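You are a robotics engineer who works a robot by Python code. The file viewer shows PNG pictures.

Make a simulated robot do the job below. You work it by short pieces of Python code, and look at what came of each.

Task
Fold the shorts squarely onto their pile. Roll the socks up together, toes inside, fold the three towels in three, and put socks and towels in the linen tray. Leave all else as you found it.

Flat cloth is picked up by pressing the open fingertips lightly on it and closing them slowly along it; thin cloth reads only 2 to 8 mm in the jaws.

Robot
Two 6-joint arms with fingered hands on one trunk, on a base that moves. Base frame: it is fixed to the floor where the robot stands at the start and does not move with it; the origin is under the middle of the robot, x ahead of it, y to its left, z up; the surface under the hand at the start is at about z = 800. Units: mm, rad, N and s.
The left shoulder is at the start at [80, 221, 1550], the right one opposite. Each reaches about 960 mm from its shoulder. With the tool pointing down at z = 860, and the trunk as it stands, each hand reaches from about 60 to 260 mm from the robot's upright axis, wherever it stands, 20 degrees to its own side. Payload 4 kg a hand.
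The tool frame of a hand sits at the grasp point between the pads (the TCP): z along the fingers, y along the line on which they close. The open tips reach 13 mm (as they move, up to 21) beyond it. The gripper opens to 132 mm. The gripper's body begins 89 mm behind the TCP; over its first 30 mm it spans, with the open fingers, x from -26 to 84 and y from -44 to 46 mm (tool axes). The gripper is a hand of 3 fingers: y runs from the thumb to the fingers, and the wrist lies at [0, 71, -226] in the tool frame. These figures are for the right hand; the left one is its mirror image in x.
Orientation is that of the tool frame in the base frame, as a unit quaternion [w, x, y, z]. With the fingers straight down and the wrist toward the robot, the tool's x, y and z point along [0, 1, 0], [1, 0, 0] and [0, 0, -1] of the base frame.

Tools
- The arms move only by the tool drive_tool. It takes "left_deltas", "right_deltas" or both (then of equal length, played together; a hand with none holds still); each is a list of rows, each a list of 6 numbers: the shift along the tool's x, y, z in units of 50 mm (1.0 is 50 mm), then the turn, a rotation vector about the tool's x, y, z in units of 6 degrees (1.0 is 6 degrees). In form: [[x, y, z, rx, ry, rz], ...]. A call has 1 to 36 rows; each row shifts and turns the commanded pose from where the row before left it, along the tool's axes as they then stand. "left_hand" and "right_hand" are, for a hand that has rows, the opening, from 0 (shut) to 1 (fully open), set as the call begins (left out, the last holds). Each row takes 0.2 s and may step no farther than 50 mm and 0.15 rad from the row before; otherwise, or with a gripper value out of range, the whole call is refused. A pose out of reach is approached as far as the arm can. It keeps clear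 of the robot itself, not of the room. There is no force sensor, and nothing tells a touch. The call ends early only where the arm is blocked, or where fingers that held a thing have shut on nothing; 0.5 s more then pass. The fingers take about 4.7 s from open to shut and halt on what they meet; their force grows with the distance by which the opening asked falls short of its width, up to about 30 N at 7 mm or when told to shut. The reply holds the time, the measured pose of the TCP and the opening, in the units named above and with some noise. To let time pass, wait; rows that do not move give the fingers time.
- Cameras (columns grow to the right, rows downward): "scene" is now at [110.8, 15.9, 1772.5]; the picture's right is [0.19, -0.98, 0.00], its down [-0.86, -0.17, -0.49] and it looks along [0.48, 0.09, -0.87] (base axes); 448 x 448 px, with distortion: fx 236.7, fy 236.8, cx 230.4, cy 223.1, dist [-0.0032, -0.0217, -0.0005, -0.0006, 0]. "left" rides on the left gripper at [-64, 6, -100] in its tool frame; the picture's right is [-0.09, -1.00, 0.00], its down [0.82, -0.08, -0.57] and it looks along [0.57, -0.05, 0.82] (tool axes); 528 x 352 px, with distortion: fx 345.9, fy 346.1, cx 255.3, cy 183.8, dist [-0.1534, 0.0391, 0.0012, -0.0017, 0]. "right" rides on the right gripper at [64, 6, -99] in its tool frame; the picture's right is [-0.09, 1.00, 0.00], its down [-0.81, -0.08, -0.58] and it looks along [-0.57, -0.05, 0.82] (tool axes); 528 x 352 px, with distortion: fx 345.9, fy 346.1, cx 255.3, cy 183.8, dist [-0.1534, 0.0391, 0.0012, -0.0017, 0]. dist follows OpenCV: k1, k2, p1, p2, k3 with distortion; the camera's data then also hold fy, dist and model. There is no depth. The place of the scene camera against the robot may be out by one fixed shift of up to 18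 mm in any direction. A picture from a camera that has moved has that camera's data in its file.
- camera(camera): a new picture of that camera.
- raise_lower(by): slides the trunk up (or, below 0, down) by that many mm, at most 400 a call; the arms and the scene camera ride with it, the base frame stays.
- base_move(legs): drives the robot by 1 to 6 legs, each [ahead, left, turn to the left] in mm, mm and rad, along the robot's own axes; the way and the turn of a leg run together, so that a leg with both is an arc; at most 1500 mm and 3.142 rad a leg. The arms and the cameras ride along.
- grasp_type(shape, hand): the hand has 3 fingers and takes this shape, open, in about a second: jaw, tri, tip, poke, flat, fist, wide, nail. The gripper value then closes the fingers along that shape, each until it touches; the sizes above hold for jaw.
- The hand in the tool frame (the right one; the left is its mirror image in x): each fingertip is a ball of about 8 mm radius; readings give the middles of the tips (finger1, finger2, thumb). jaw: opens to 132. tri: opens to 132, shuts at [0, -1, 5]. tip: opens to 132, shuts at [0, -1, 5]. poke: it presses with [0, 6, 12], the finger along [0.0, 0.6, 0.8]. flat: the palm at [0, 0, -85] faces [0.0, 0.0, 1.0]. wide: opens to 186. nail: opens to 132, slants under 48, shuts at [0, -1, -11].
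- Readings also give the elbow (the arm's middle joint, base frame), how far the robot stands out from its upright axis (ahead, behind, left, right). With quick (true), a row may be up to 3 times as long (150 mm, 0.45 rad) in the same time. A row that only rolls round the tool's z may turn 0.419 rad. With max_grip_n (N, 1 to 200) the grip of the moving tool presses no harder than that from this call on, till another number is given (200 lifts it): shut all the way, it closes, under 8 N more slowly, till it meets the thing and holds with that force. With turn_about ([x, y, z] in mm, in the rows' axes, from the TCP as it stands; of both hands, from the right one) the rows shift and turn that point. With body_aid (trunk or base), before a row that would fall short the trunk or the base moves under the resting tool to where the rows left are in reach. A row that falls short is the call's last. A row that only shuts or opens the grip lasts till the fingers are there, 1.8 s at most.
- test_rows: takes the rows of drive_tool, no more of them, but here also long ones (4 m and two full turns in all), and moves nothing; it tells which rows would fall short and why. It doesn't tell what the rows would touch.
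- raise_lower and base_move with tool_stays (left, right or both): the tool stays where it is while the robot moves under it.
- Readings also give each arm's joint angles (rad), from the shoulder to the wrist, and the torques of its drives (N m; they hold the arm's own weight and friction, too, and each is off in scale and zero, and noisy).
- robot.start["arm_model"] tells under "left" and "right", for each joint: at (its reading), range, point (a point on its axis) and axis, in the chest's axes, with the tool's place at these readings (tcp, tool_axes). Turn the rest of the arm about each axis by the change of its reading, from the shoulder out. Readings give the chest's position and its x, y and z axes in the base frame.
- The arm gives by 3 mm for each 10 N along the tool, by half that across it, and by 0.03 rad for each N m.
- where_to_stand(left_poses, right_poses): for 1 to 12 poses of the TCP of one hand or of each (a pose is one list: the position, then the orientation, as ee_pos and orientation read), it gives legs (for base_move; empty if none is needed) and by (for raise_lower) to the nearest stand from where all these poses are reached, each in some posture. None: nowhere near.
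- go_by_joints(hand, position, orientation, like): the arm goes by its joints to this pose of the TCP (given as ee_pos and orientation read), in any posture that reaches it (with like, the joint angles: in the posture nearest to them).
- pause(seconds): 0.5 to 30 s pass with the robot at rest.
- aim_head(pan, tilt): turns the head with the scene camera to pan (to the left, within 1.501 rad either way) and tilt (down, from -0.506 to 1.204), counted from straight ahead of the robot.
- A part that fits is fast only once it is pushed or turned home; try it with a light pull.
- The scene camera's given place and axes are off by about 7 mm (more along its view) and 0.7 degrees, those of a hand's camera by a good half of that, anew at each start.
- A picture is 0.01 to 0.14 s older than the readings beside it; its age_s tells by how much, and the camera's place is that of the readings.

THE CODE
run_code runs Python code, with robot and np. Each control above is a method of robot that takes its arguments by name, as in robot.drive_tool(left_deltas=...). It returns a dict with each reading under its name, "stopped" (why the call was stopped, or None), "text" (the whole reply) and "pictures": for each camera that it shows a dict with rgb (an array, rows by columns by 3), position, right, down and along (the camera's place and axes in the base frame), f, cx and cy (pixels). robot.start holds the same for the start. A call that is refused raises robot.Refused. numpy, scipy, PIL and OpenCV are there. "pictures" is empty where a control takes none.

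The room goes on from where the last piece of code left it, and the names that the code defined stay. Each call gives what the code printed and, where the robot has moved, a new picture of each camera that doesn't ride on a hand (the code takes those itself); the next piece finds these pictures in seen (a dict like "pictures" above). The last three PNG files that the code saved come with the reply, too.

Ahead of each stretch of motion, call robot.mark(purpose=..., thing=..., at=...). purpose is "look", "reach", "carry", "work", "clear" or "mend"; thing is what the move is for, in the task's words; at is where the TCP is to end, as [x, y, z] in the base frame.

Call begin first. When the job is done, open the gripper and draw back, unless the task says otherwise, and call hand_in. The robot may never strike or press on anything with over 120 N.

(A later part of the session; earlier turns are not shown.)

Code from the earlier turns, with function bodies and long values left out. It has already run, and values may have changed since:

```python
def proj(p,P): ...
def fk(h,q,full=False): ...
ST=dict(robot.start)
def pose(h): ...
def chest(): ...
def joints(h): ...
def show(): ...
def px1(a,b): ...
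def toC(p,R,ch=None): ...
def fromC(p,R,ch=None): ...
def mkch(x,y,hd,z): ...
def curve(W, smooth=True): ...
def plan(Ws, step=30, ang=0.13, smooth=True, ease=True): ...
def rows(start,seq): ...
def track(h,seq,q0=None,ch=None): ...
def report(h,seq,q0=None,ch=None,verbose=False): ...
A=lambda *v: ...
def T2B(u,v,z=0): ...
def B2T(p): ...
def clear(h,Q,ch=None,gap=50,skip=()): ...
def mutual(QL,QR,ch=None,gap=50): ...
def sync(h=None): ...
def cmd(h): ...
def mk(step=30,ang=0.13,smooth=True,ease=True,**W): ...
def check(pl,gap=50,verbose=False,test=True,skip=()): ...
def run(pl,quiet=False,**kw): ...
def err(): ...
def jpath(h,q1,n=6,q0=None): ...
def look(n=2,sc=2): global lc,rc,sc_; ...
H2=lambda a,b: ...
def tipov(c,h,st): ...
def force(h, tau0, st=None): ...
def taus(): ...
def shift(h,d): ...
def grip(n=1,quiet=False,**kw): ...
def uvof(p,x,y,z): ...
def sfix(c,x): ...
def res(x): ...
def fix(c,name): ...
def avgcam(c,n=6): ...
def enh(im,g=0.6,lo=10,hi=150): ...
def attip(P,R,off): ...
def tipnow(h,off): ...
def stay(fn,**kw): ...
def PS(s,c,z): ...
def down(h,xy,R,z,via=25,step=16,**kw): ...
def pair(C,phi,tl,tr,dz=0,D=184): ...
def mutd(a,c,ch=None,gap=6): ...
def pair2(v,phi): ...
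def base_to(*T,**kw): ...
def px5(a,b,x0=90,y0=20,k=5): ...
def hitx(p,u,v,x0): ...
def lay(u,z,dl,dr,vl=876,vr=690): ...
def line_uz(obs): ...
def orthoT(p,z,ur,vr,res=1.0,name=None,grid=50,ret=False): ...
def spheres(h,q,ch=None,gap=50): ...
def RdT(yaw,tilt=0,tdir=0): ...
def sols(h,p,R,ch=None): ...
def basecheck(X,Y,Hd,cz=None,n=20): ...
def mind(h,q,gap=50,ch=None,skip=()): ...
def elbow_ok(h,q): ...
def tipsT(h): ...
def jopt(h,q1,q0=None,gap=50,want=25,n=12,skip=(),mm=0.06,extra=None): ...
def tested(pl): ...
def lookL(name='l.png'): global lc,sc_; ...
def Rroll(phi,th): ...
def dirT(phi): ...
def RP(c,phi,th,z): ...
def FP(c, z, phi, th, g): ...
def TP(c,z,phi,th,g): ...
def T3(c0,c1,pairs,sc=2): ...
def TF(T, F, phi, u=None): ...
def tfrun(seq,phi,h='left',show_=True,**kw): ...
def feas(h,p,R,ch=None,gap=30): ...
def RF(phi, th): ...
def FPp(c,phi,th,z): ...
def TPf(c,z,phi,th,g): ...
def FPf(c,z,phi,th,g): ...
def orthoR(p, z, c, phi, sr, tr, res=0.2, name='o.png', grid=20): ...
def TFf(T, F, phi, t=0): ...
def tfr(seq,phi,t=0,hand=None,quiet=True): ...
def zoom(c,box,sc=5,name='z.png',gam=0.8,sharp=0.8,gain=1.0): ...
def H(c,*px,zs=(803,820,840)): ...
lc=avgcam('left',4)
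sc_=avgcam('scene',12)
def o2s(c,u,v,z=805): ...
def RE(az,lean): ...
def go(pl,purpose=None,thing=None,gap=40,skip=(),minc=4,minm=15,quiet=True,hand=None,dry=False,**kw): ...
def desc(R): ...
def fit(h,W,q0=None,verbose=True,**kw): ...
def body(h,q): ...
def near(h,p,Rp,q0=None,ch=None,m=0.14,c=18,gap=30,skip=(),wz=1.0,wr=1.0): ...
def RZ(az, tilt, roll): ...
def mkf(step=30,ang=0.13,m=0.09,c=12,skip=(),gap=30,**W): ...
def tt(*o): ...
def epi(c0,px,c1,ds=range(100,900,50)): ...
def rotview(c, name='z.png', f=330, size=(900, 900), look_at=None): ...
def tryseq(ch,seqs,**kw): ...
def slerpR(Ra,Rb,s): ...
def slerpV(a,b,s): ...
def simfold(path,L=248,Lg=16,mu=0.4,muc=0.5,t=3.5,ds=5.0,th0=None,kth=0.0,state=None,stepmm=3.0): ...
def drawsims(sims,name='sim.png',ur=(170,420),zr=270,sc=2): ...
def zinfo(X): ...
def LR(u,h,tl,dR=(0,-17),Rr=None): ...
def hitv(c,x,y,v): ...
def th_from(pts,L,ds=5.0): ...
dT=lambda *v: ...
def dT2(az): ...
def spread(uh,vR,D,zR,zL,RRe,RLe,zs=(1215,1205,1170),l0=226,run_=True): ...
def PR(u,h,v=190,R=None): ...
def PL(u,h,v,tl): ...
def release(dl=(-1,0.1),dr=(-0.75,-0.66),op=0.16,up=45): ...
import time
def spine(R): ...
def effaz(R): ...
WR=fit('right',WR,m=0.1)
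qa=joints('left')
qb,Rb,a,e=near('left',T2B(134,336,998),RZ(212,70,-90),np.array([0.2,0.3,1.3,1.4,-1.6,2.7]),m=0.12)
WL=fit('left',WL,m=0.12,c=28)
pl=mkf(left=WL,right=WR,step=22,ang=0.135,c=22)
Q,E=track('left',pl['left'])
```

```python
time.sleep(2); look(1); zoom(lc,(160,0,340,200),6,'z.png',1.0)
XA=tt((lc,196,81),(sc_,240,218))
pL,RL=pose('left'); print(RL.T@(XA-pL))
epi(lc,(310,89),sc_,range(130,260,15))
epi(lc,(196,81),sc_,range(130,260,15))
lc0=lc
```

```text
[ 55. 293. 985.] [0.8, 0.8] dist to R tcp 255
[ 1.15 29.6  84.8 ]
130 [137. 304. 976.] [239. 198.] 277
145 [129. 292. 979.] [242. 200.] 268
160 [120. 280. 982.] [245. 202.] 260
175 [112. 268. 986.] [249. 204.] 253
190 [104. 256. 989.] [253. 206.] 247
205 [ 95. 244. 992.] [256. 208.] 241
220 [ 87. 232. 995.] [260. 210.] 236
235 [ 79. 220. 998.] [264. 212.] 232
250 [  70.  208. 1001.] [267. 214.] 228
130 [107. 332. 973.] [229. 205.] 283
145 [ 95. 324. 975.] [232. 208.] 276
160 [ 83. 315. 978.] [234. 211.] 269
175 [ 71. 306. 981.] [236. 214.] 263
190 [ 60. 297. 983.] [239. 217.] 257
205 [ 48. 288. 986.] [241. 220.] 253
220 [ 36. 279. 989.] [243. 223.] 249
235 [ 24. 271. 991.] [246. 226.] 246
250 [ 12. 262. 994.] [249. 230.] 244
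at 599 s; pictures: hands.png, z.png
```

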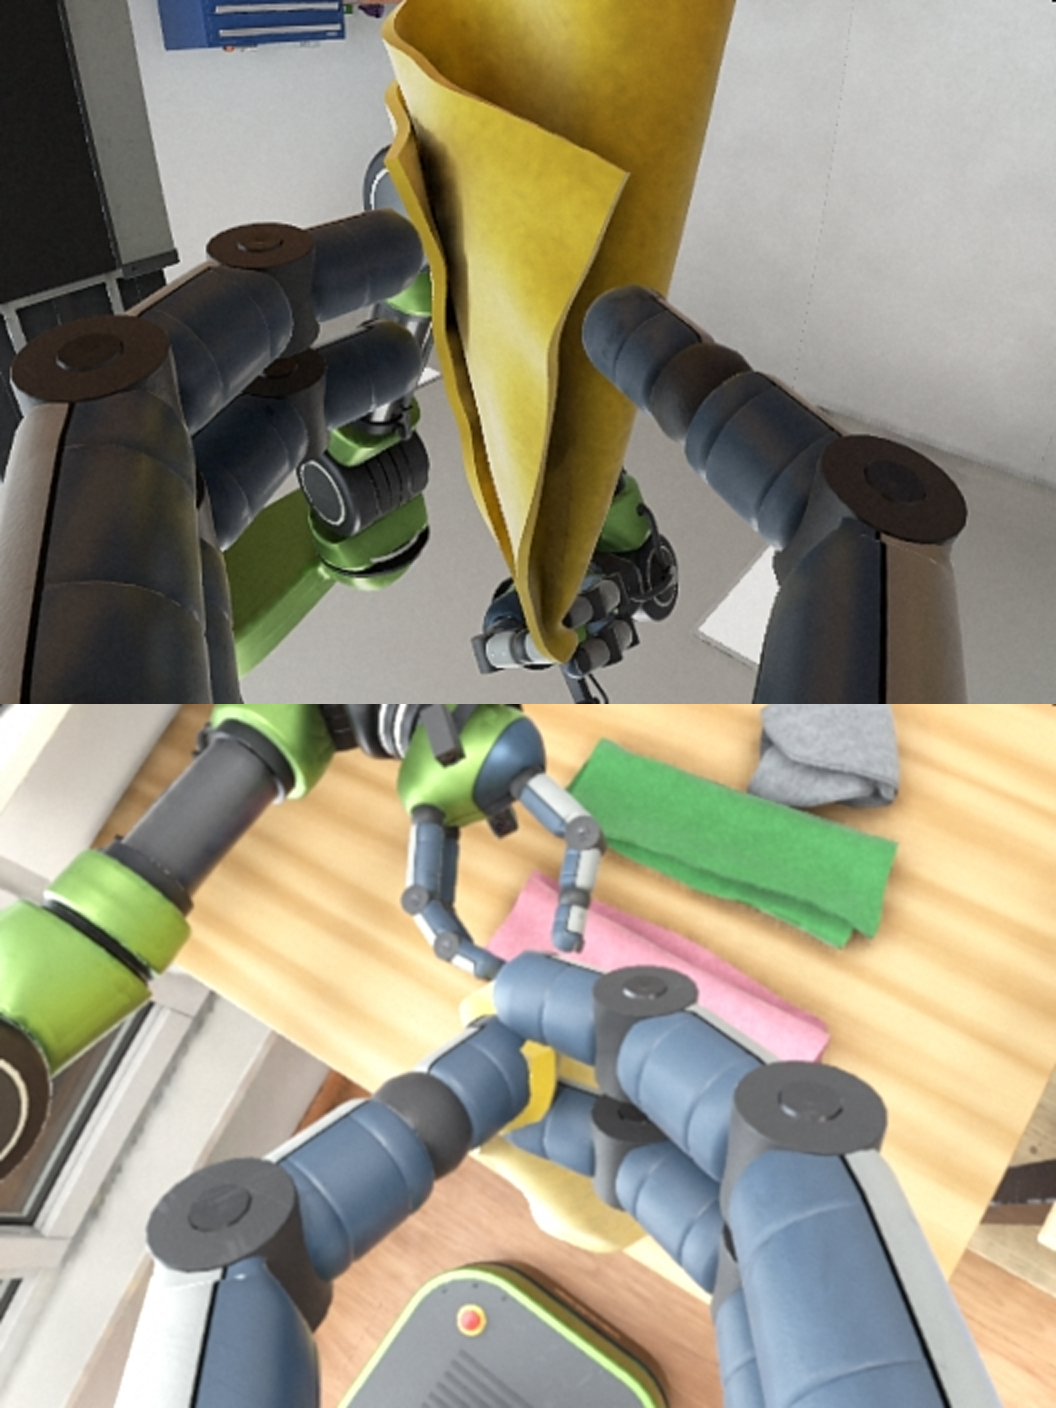

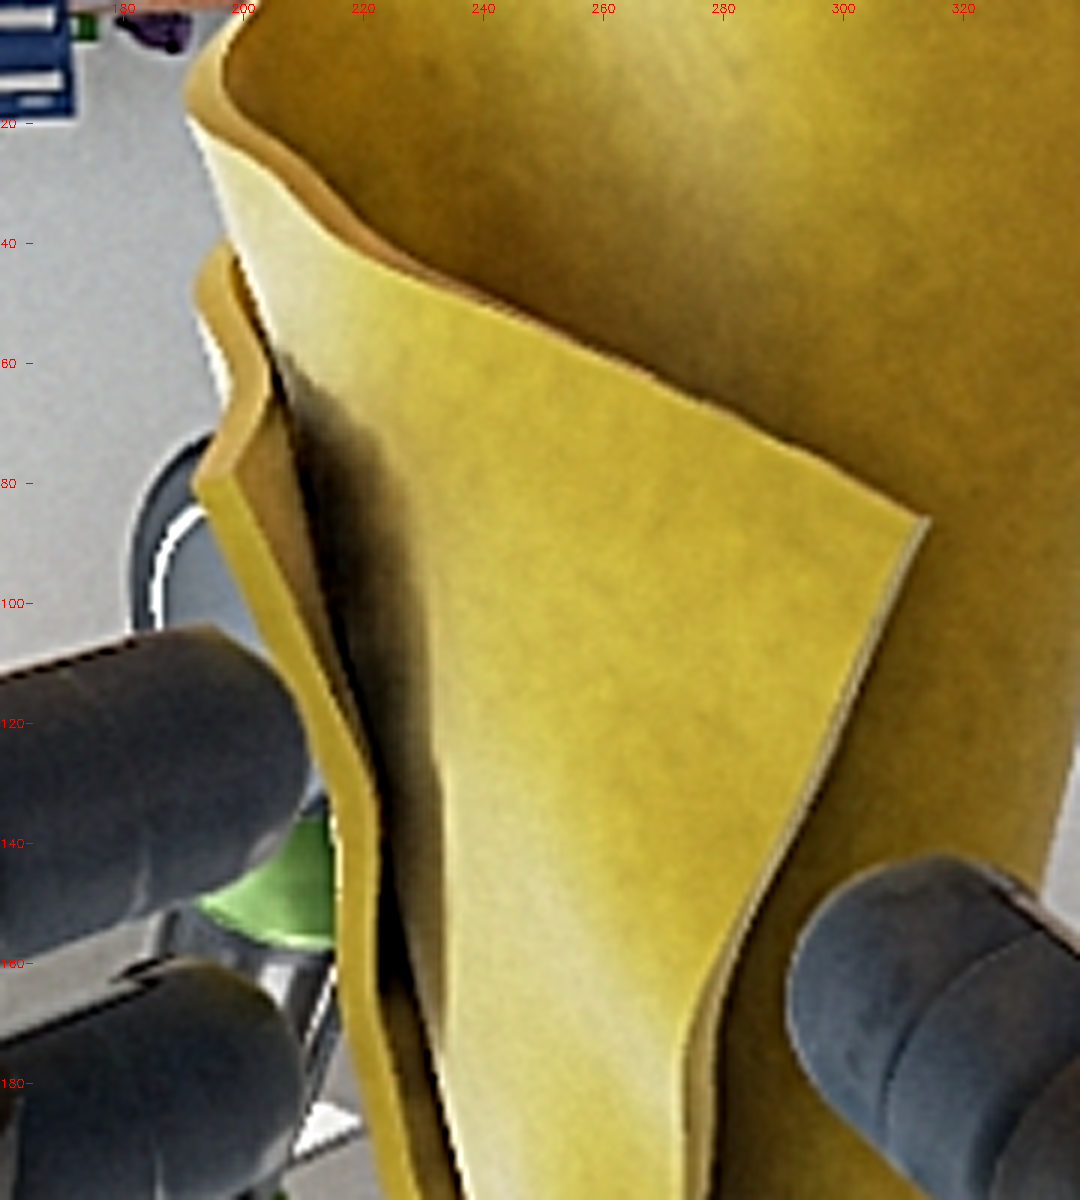

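```python
tgt=T2B(45,285,992)
q,Rg,a,e=near('left',tgt,RZ(217,70,-86),m=0.11); print(a,desc(Rg),q.round(2))
pre=tgt-Rg[:,2]*40
WL=fit('left',[(pre,Rg)],m=0.11)
pl=mkf(left=WL,step=18,ang=0.1)
go(pl,'reach','towels',gap=30,left_hand=0.17)
show(); time.sleep(0.5); look(1); zoom(lc,(160,40,340,240),6,'z.png',1.0)
print(proj(lc,XA))
```

```text
7.536466249658758 z az 215 tilt 70 | y az 124 el -3 [ 0.    0.4   1.23  1.34 -1.76  2.89]
  left [  76.  307. 1006.] dev 0 e 0.0 z az 215 tilt 70 | y az 124 el -3 [ 0.05  0.49  1.13  1.34 -1.79  2.87]
left n5 err 0.000 margin 0.13 clear 26@0
  mutual (200, 'hand6', 'tip', 4)
t 600.6 stopped None base [-12.1, -129.5, 0.004] chest [-8.8, -130.0, 1414.8]
left [500.3, -72.8, 1006.3] gap 22.8 q [ 0.04  0.48  1.15  1.34 -1.78  2.88] tau [-0.66 17.79  7.67  0.82 -0.1   0.19]
right [491.6, -157.5, 1228.9] gap 0.0 q [-0.02  0.36  2.32  1.39 -1.92  1.75] tau [ 1.06 13.91  4.97  0.39  0.8   0.27]
[[243.79  98.35]]
at 602 s; pictures: scene, hands.png, z.png
```

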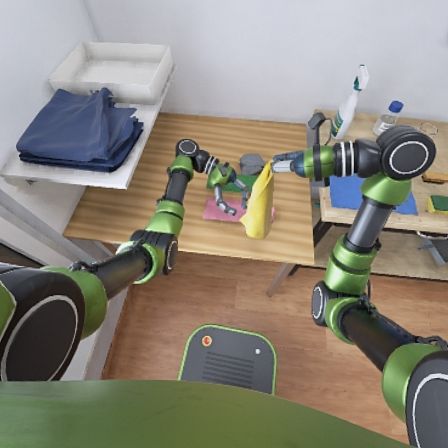

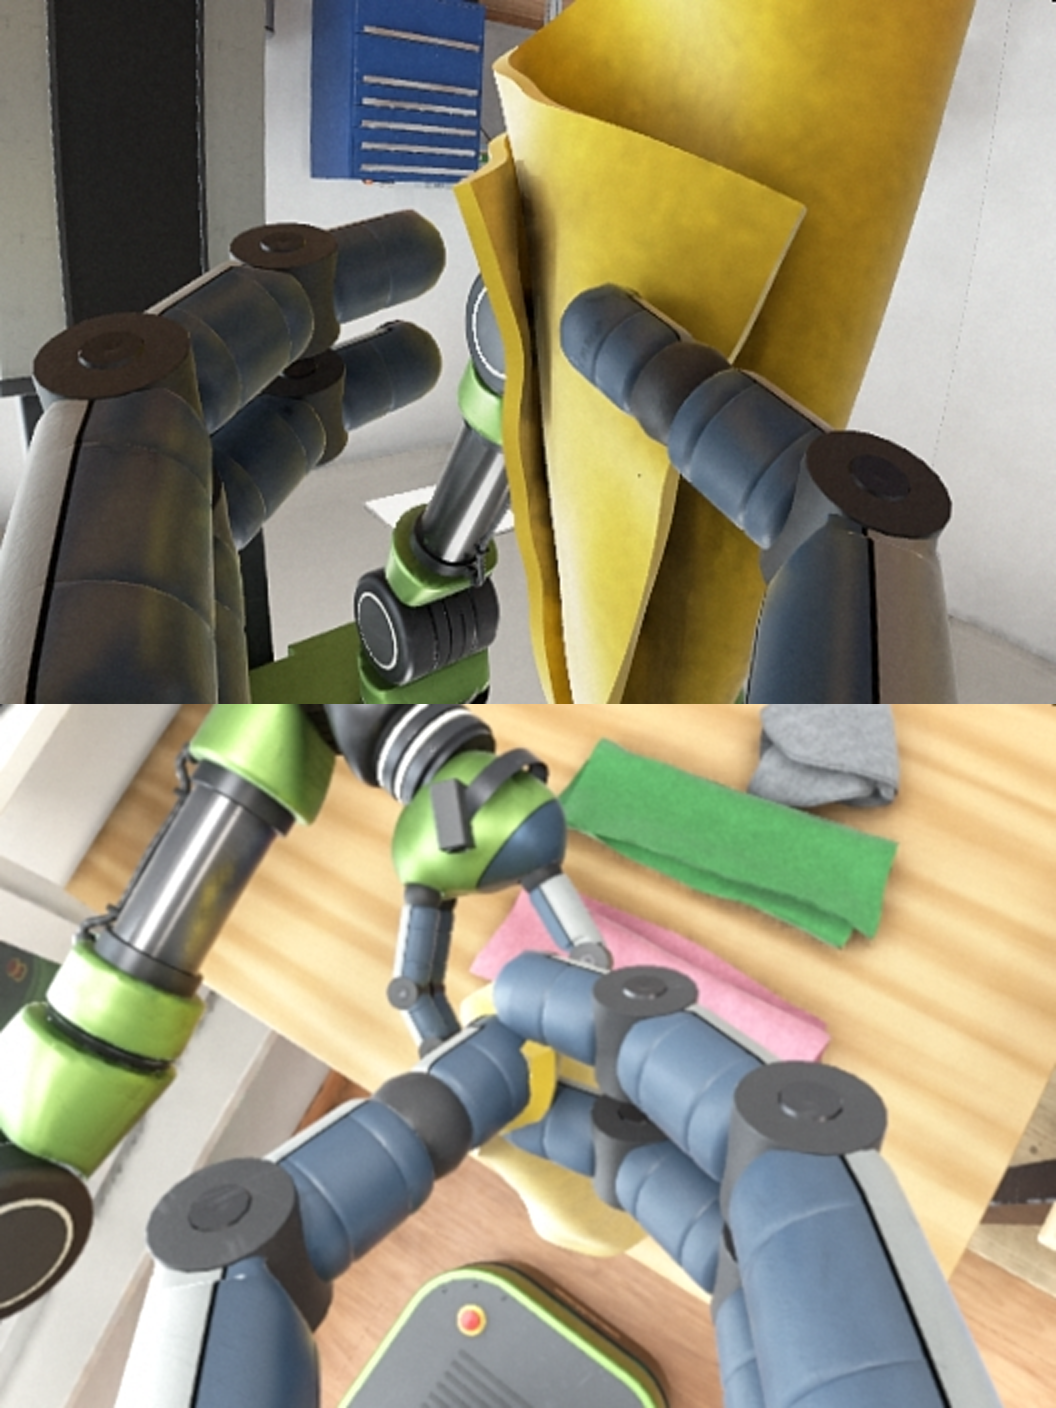

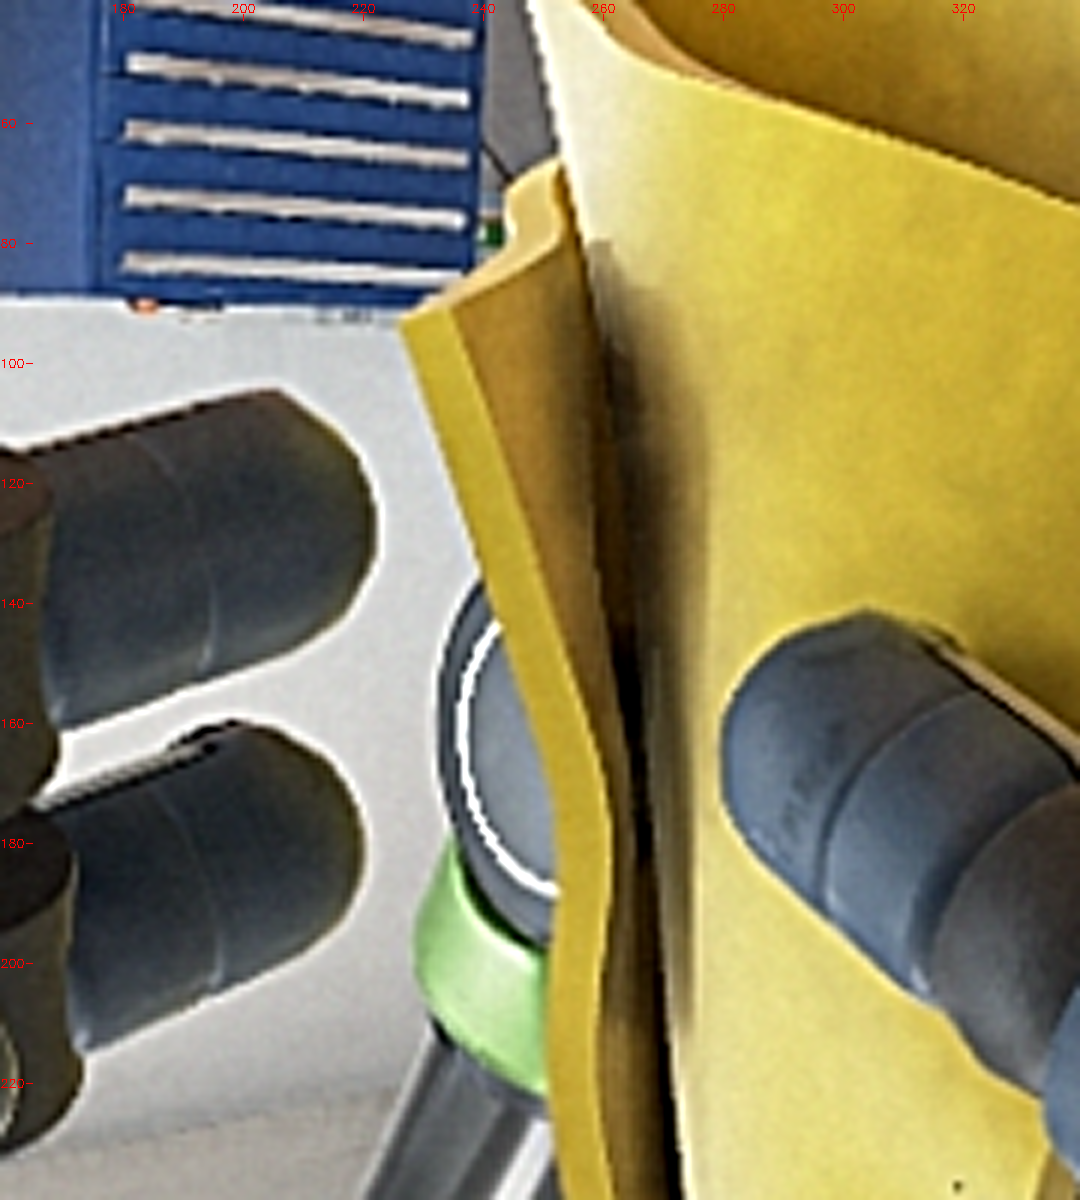

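```python
pL,RL=pose('left')
for a,b in [((196,80),(231,92)),((202,63),(250,77)),((218,133),(257,172)),((314,86),(402,104)),((193,17),(249,33))]:
    X=tt((lc0,*a),(lc,*b)); print('   tool',(RL.T@(X-pL)).round(0))
# from the apparent thickness (3.5 mm)
print(346*3.5/8.3, np.linalg.norm(XA-lc['position']))
print(cmd('left')[0]-pL)
```

```text
[ 66. 304. 982.] [1.7, 1.7] dist to R tcp 261
   tool [-20.   7.  16.]
[ 51. 287. 976.] [0.7, 0.7] dist to R tcp 262
   tool [-18.   1.  39.]
[  76.  299. 1009.] [1.1, 1.1] dist to R tcp 235
   tool [ 3. -4.  1.]
[110. 266. 984.] [2.7, 2.7] dist to R tcp 254
   tool [-25. -50.   3.]
[ 14. 262. 952.] [0.6, 0.6] dist to R tcp 284
   tool [-25.   3.  88.]
145.9036144578313 137.45700013954948
[-0.15  2.84 -0.5 ]
at 602 s; pictures: none, as the robot has not moved
```

```python
look(2); 
sc9=avgcam('scene',10)
zoom(sc9,(215,185,275,245),14,'z.png',1.1)
pL,RL=pose('left')
for t in ST['left_fingertips']: print(proj(sc9,pL+RL@A(*t)))
epi(lc,(231,92),sc9,range(115,155,7))
zoom(lc,(210,60,280,130),12,'z2.png',1.0)
```

```text
[[231.94 213.44]]
[[233.18 211.71]]
[[243.25 207.17]]
115 [ 71. 309. 982.] [235. 214.] 262
122 [ 65. 305. 982.] [236. 215.] 261
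129 [ 59. 301. 982.] [237. 217.] 260
136 [ 53. 298. 982.] [238. 219.] 259
143 [ 47. 294. 982.] [239. 220.] 258
150 [ 41. 290. 983.] [240. 222.] 257
at 602 s; pictures: hands.png, z.png, z2.png
```

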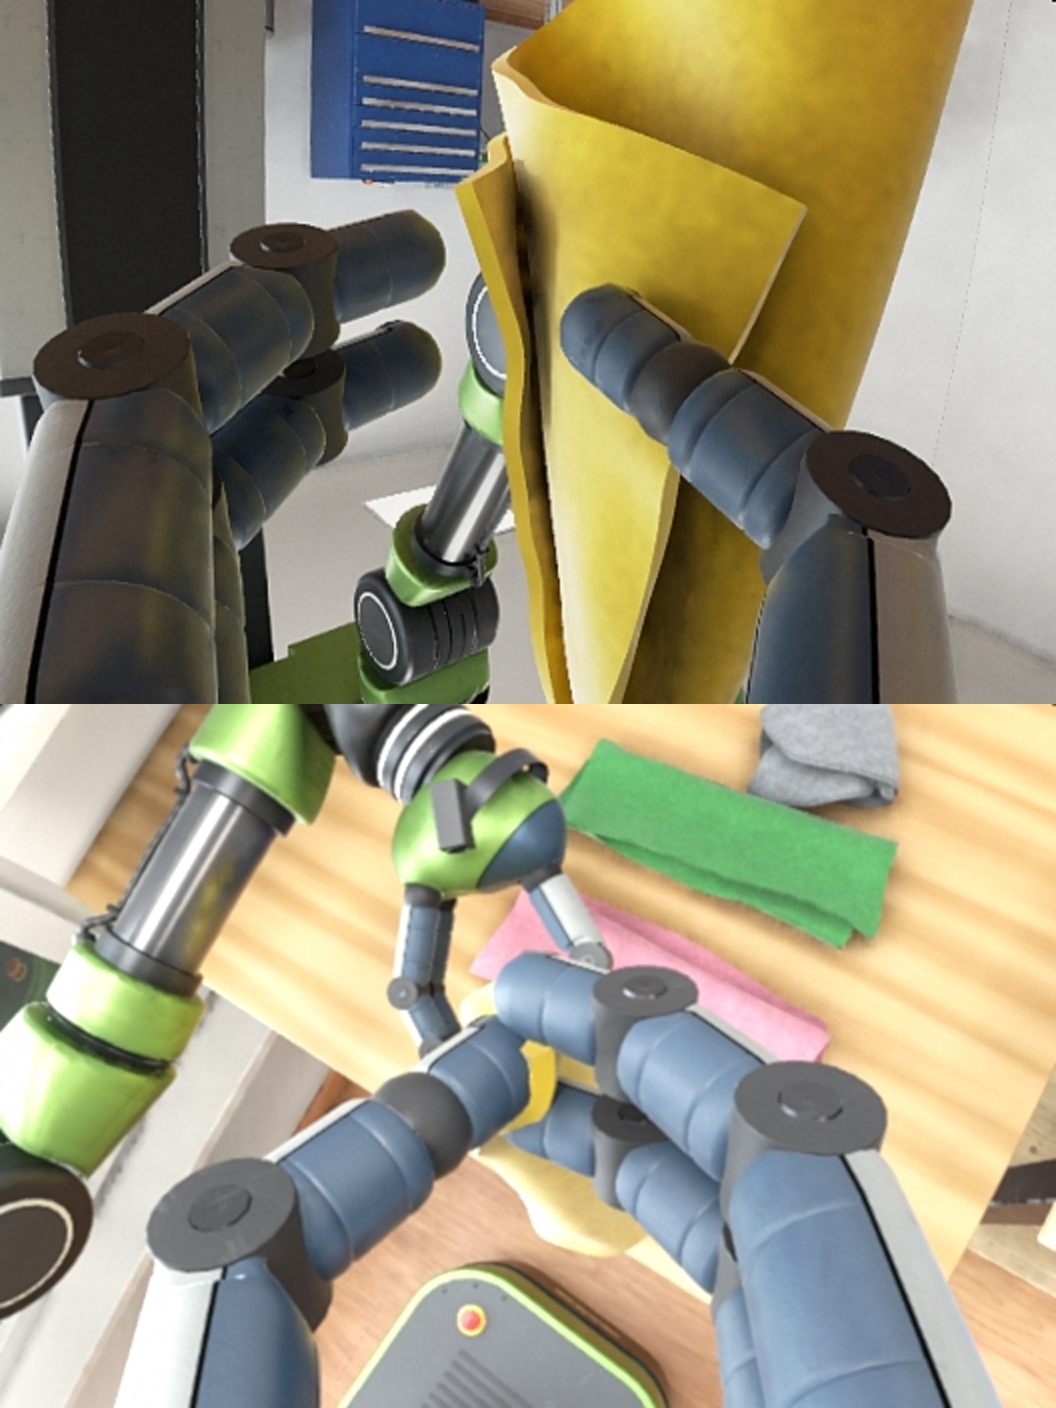

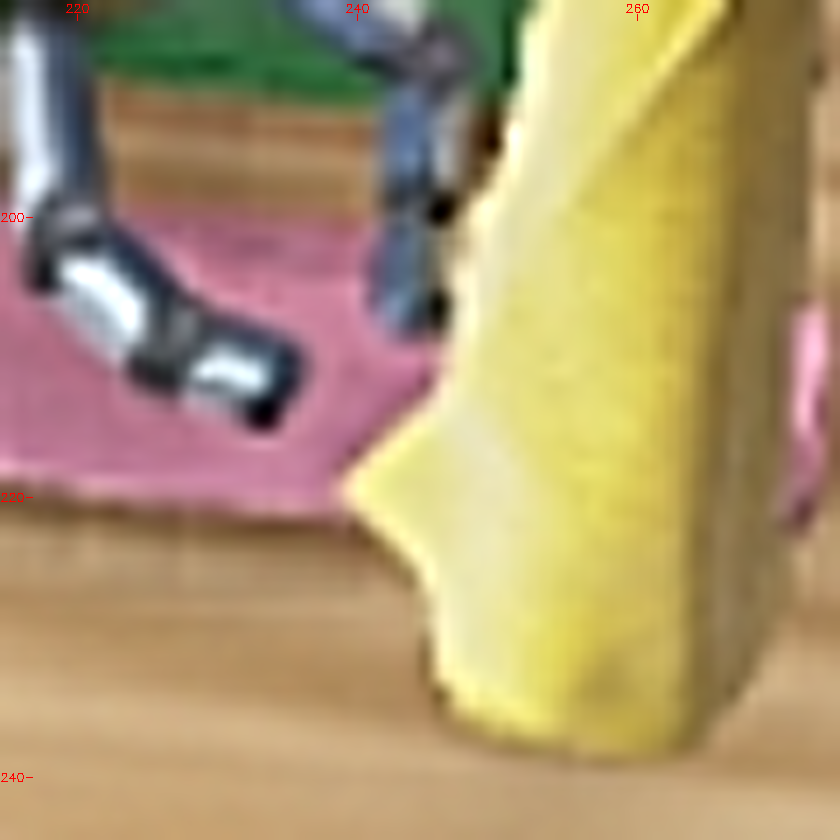

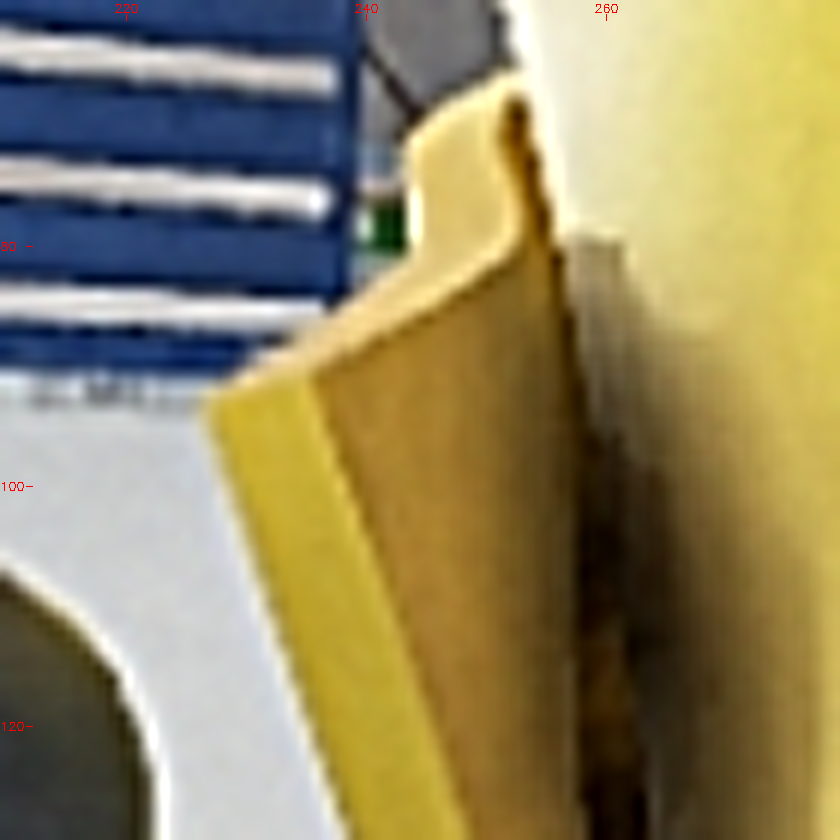

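```python
tgt=T2B(44.5,287,991)
WL=fit('left',[(tgt,Rg)],m=0.11)
pl=mkf(left=WL,step=12,ang=0.1)
go(pl,'reach','towels',gap=25)
show(); time.sleep(0.8); look(1); zoom(lc,(160,60,360,260),6,'z.png',1.0)
```

```text
left [ 44. 287. 991.] dev 0 e 0.0 z az 215 tilt 70 | y az 124 el -3 [ 0.01  0.4   1.23  1.34 -1.76  2.89]
left n5 err 0.000 margin 0.11 clear 63@0
  mutual (190, 'hand6', 'tip', 4)
t 603.0 stopped None base [-12.1, -129.5, 0.004] chest [-8.8, -130.0, 1414.8]
left [470.5, -95.0, 991.5] gap 22.8 q [ 0.    0.39  1.26  1.34 -1.75  2.9 ] tau [-0.38 15.73  8.02  0.95  0.08  0.12]
right [491.7, -157.5, 1228.8] gap 0.0 q [-0.02  0.36  2.32  1.39 -1.92  1.75] tau [ 1.07 14.69  5.05  0.38  0.81  0.25]
at 604 s; pictures: scene, hands.png, z.png
```

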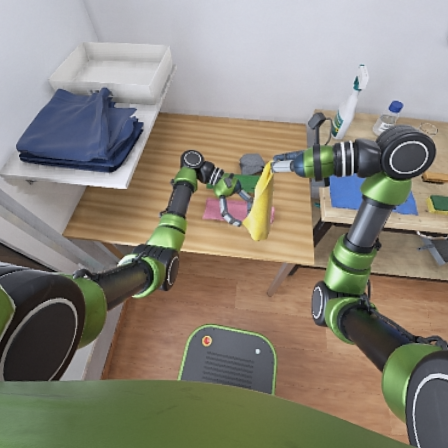

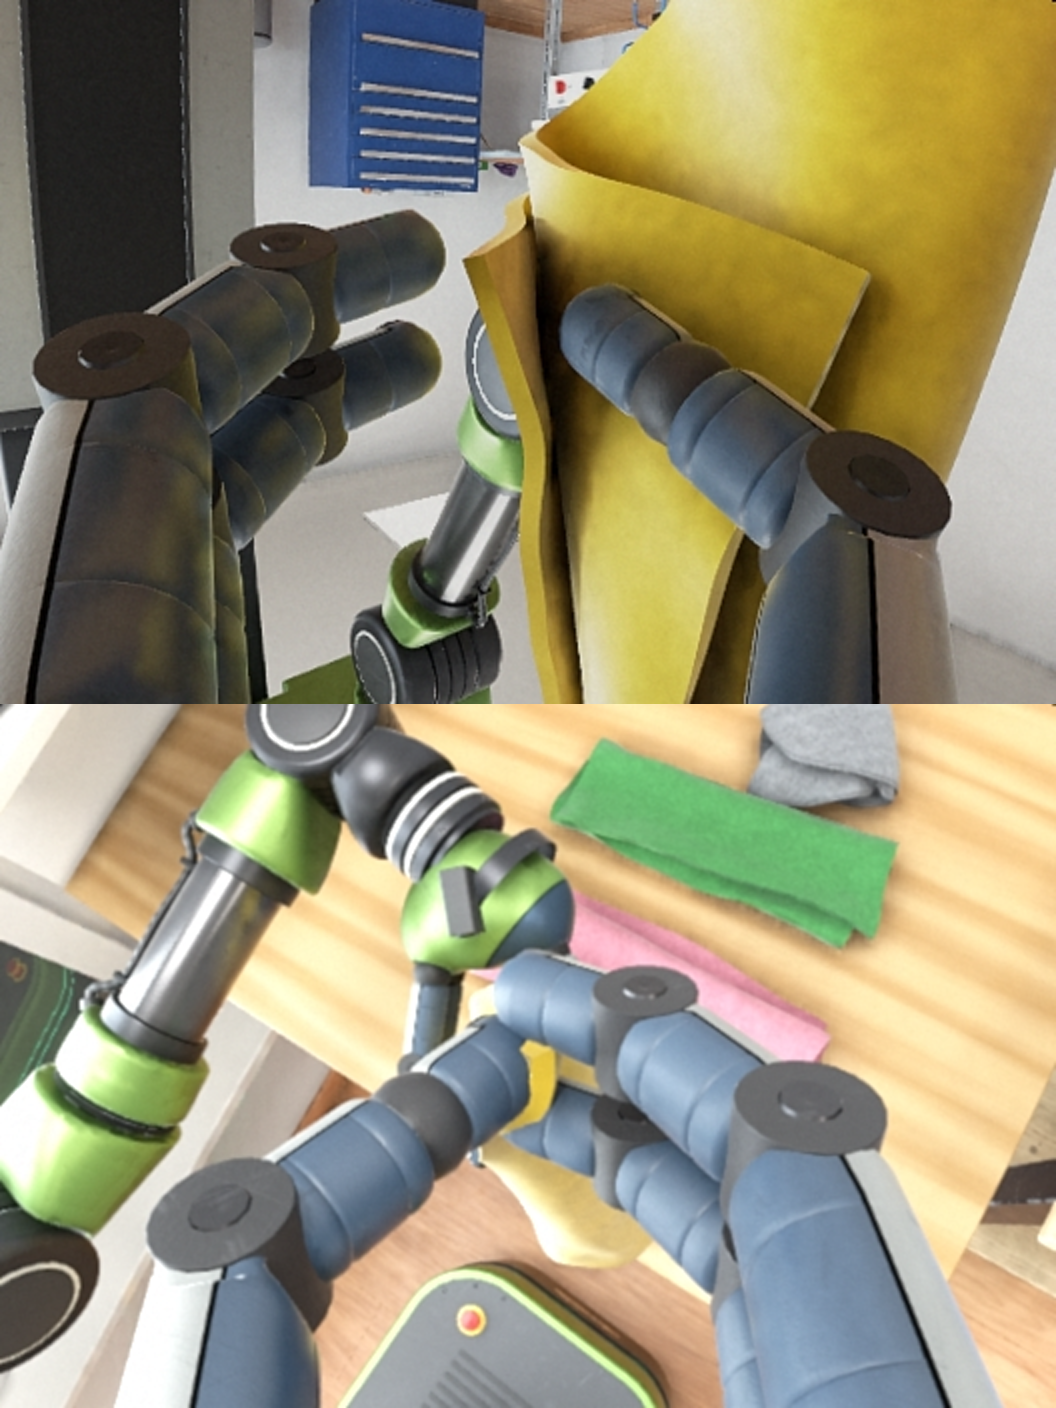

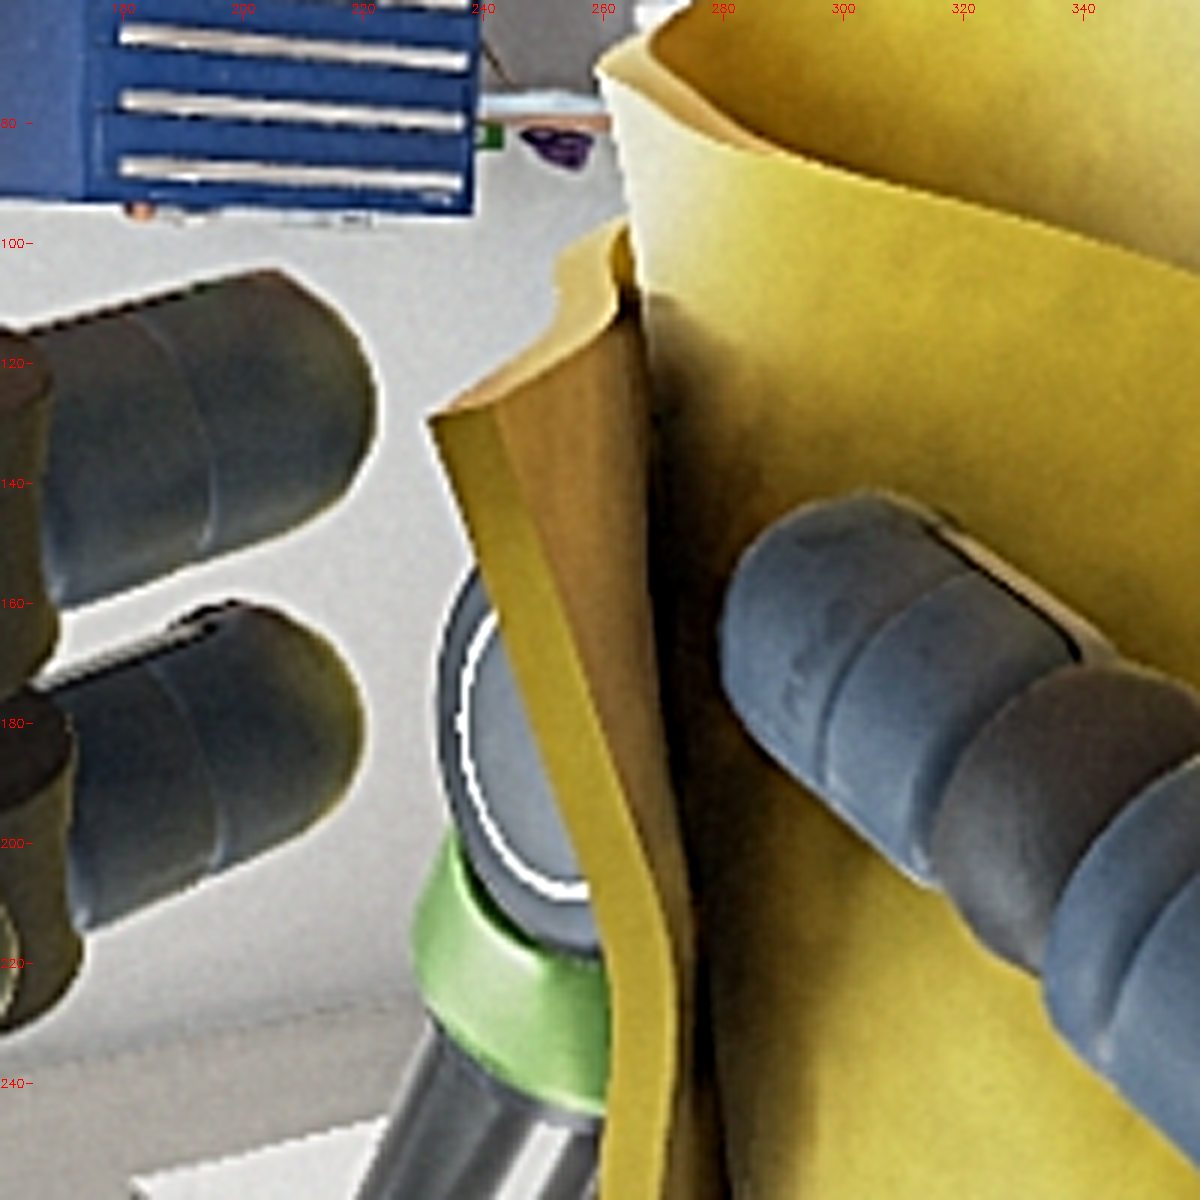

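```python
grip(2,left=0); look(1); zoom(lc,(160,60,360,260),6,'z.png',1.0)
```

```text
t 605.8 stopped None base [-12.1, -129.5, 0.004] chest [-8.7, -129.9, 1414.8]
left [470.4, -94.8, 991.4] gap 0.0 q [ 0.    0.39  1.26  1.34 -1.75  2.9 ] tau [-0.25 15.87  7.73  0.88  0.02  0.13]
right [491.8, -157.4, 1228.8] gap 0.0 q [-0.02  0.36  2.32  1.39 -1.92  1.75] tau [ 0.41 14.52  5.1   0.48  0.86  0.3 ]
   left meas-cmd [-0.04 -3.22  0.45] rot [ 0.3  -0.31  0.4 ] tips [[-12.3, 2.5, 4.7], [12.0, 2.2, 6.4], [-0.1, -4.6, 3.0]]
   right meas-cmd [-0.4   4.21  0.66] rot [-0.72 -0.1   0.08] tips [[11.5, 3.7, 6.2], [-12.6, 0.6, 3.3], [0.9, -4.1, 1.4]]
at 606 s; pictures: scene, hands.png, z.png
```

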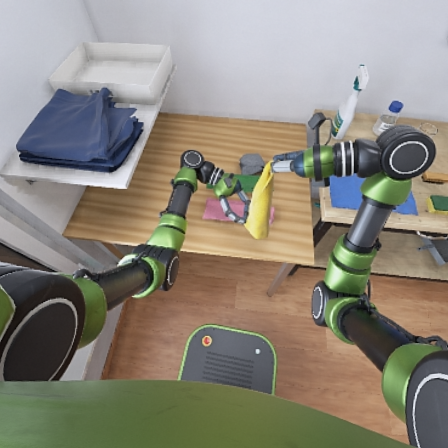

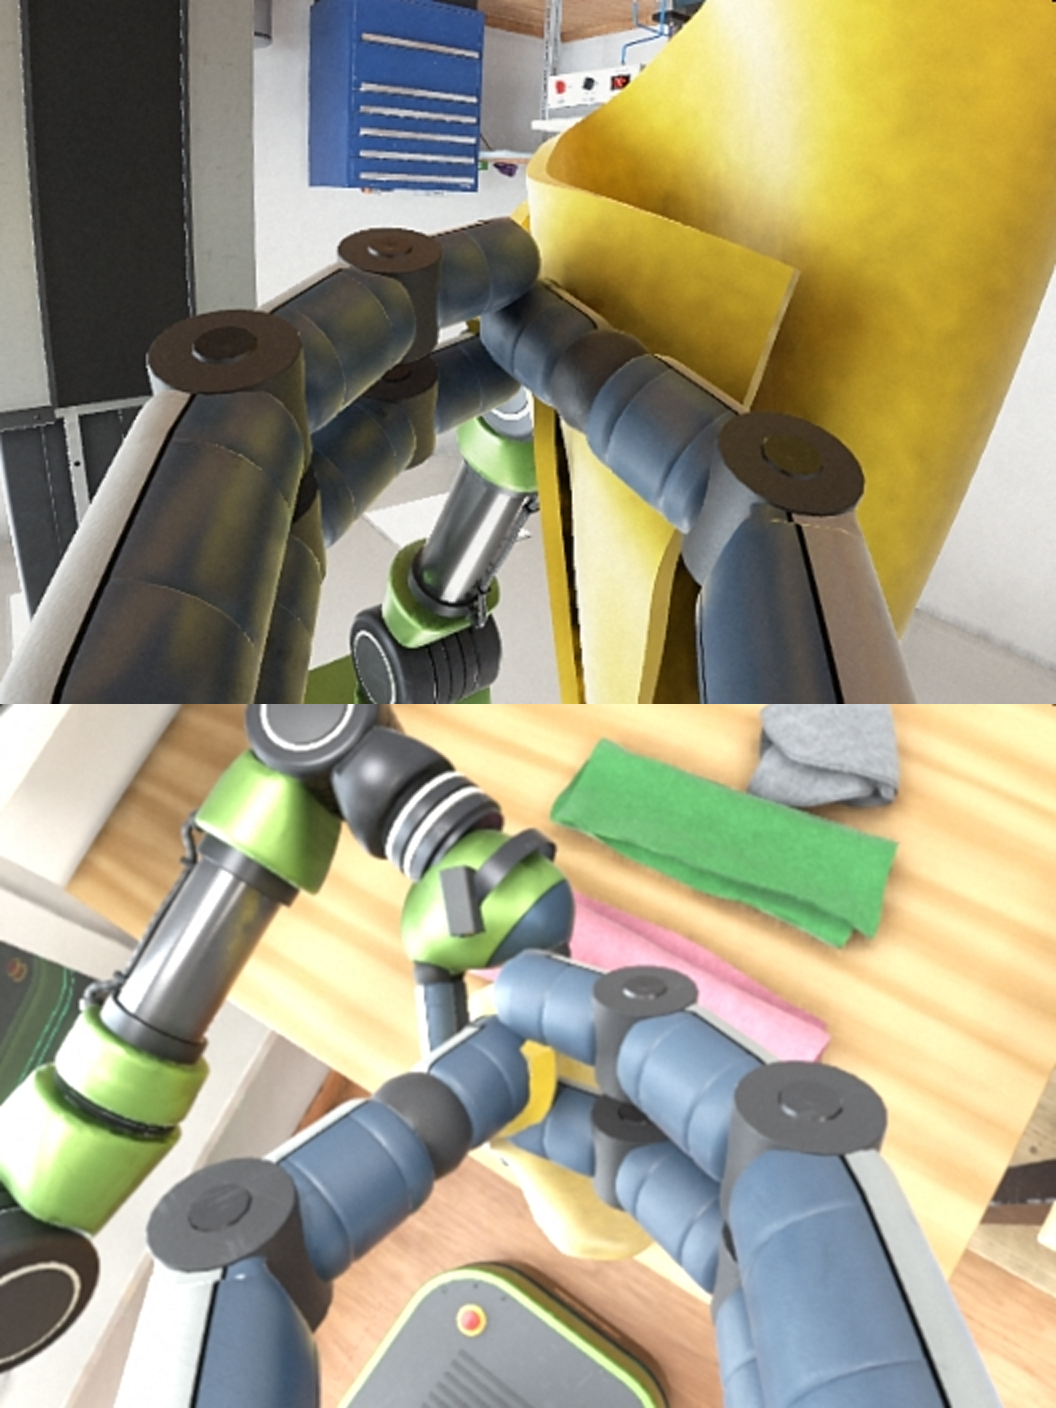

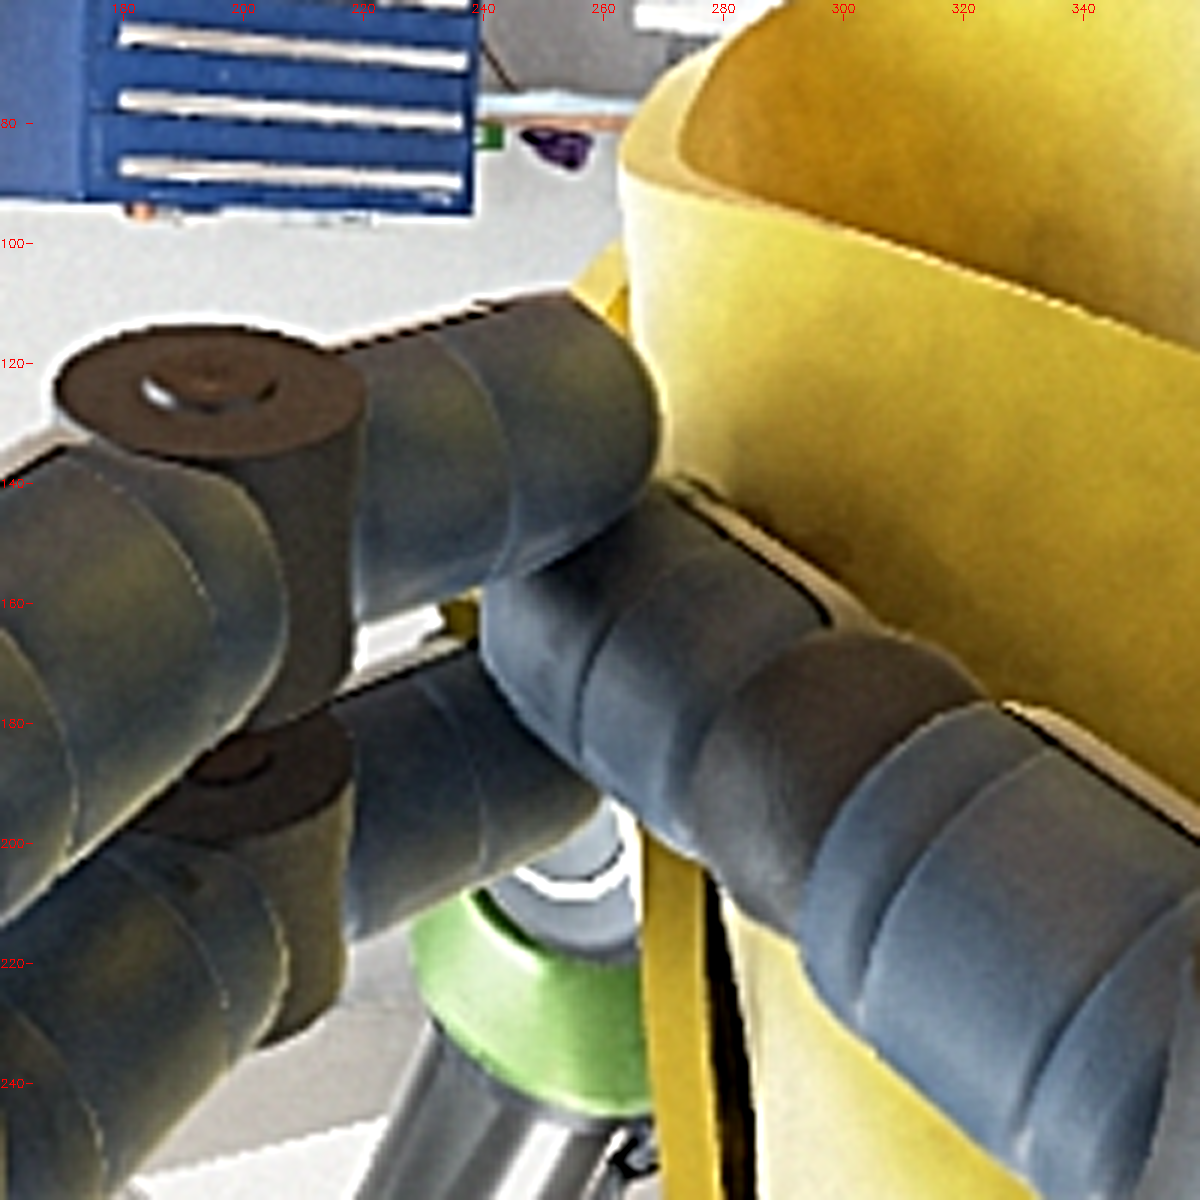

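```python
for az,tl,ro in [(225,65,-85),(230,60,-80),(230,55,-75),(235,55,-80),(225,55,-70),(215,60,-72)]:
    q,R,a,e=near('left',T2B(40,282,990),RZ(az,tl,ro),m=0.09); print(az,tl,ro,round(a),desc(R),q.round(2))
sc9=avgcam('scene',10)
zoom(sc9,(215,190,275,250),14,'z.png',1.1)
```

```text
225 65 -85 11 z az 225 tilt 65 | y az 132 el -5 [ 0.02  0.28  1.44  1.31 -1.64  2.91]
230 60 -80 18 z az 231 tilt 60 | y az 137 el -8 [ 0.03  0.21  1.58  1.27 -1.56  2.91]
230 55 -75 23 z az 233 tilt 55 | y az 138 el -8 [ 0.02  0.18  1.66  1.19 -1.54  2.91]
235 55 -80 21 z az 239 tilt 56 | y az 142 el -10 [ 0.04  0.13  1.71  1.21 -1.47  2.91]
225 55 -70 26 z az 227 tilt 54 | y az 133 el -6 [-0.    0.23  1.62  1.16 -1.61  2.91]
215 60 -72 19 z az 212 tilt 58 | y az 123 el 1 [-0.04  0.37  1.41  1.17 -1.77  2.91]
at 606 s; pictures: z.png
```

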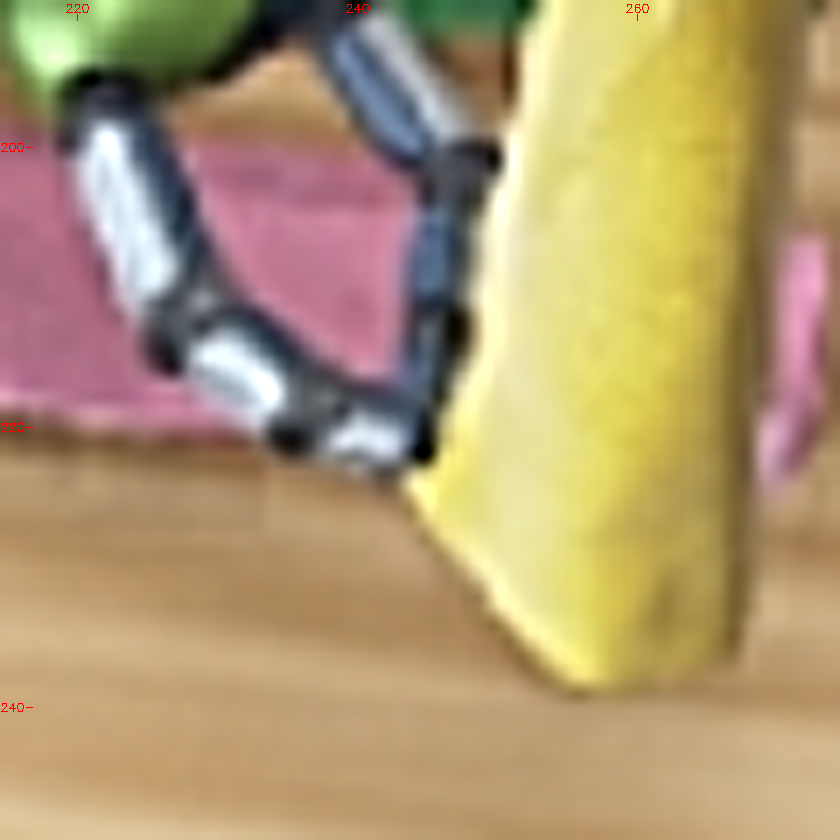

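```python
q,Rg,a,e=near('left',T2B(45,288,991),RZ(228,67,-95),m=0.11); print(a,desc(Rg))
WL=fit('left',[(T2B(58,304,997),Rg)],m=0.11)
pl=mkf(left=WL,step=8,ang=0.06)
go(pl,'mend','towels',gap=25,left_hand=0.14)
show()
```

```text
3.4185838567215767 z az 228 tilt 67 | y az 135 el -8
  left [ 58. 304. 997.] dev 0 e 0.0 z az 228 tilt 67 | y az 135 el -8 [ 0.09  0.31  1.39  1.36 -1.65  2.89]
left n5 err 0.000 margin 0.11 clear 40@4
  mutual (190, 'hand6', 'tip', 0)
t 607.6 stopped None base [-12.1, -129.5, 0.004] chest [-8.8, -129.8, 1414.8]
left [482.6, -76.7, 997.4] gap 19.4 q [ 0.08  0.3   1.42  1.36 -1.64  2.9 ] tau [ 0.12 14.24  8.13  0.85  0.2   0.18]
right [491.9, -157.4, 1228.7] gap 0.0 q [-0.02  0.36  2.32  1.39 -1.92  1.75] tau [ 0.74 14.85  5.45  0.37  0.85  0.34]
at 608 s; pictures: scene
```

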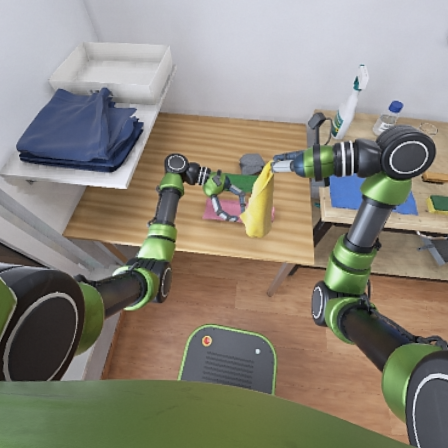

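```python
time.sleep(2.5); look(1); zoom(lc,(160,40,360,240),6,'z.png',1.0)
sc9=avgcam('scene',10)
zoom(sc9,(215,190,275,250),14,'z2.png',1.1)
pL,RL=pose('left')
for t in ST['left_fingertips']: print(proj(sc9,pL+RL@A(*t)))
```

```text
[[233.35 220.15]]
[[234.69 219.24]]
[[242.48 212.19]]
at 609 s; pictures: hands.png, z.png, z2.png
```

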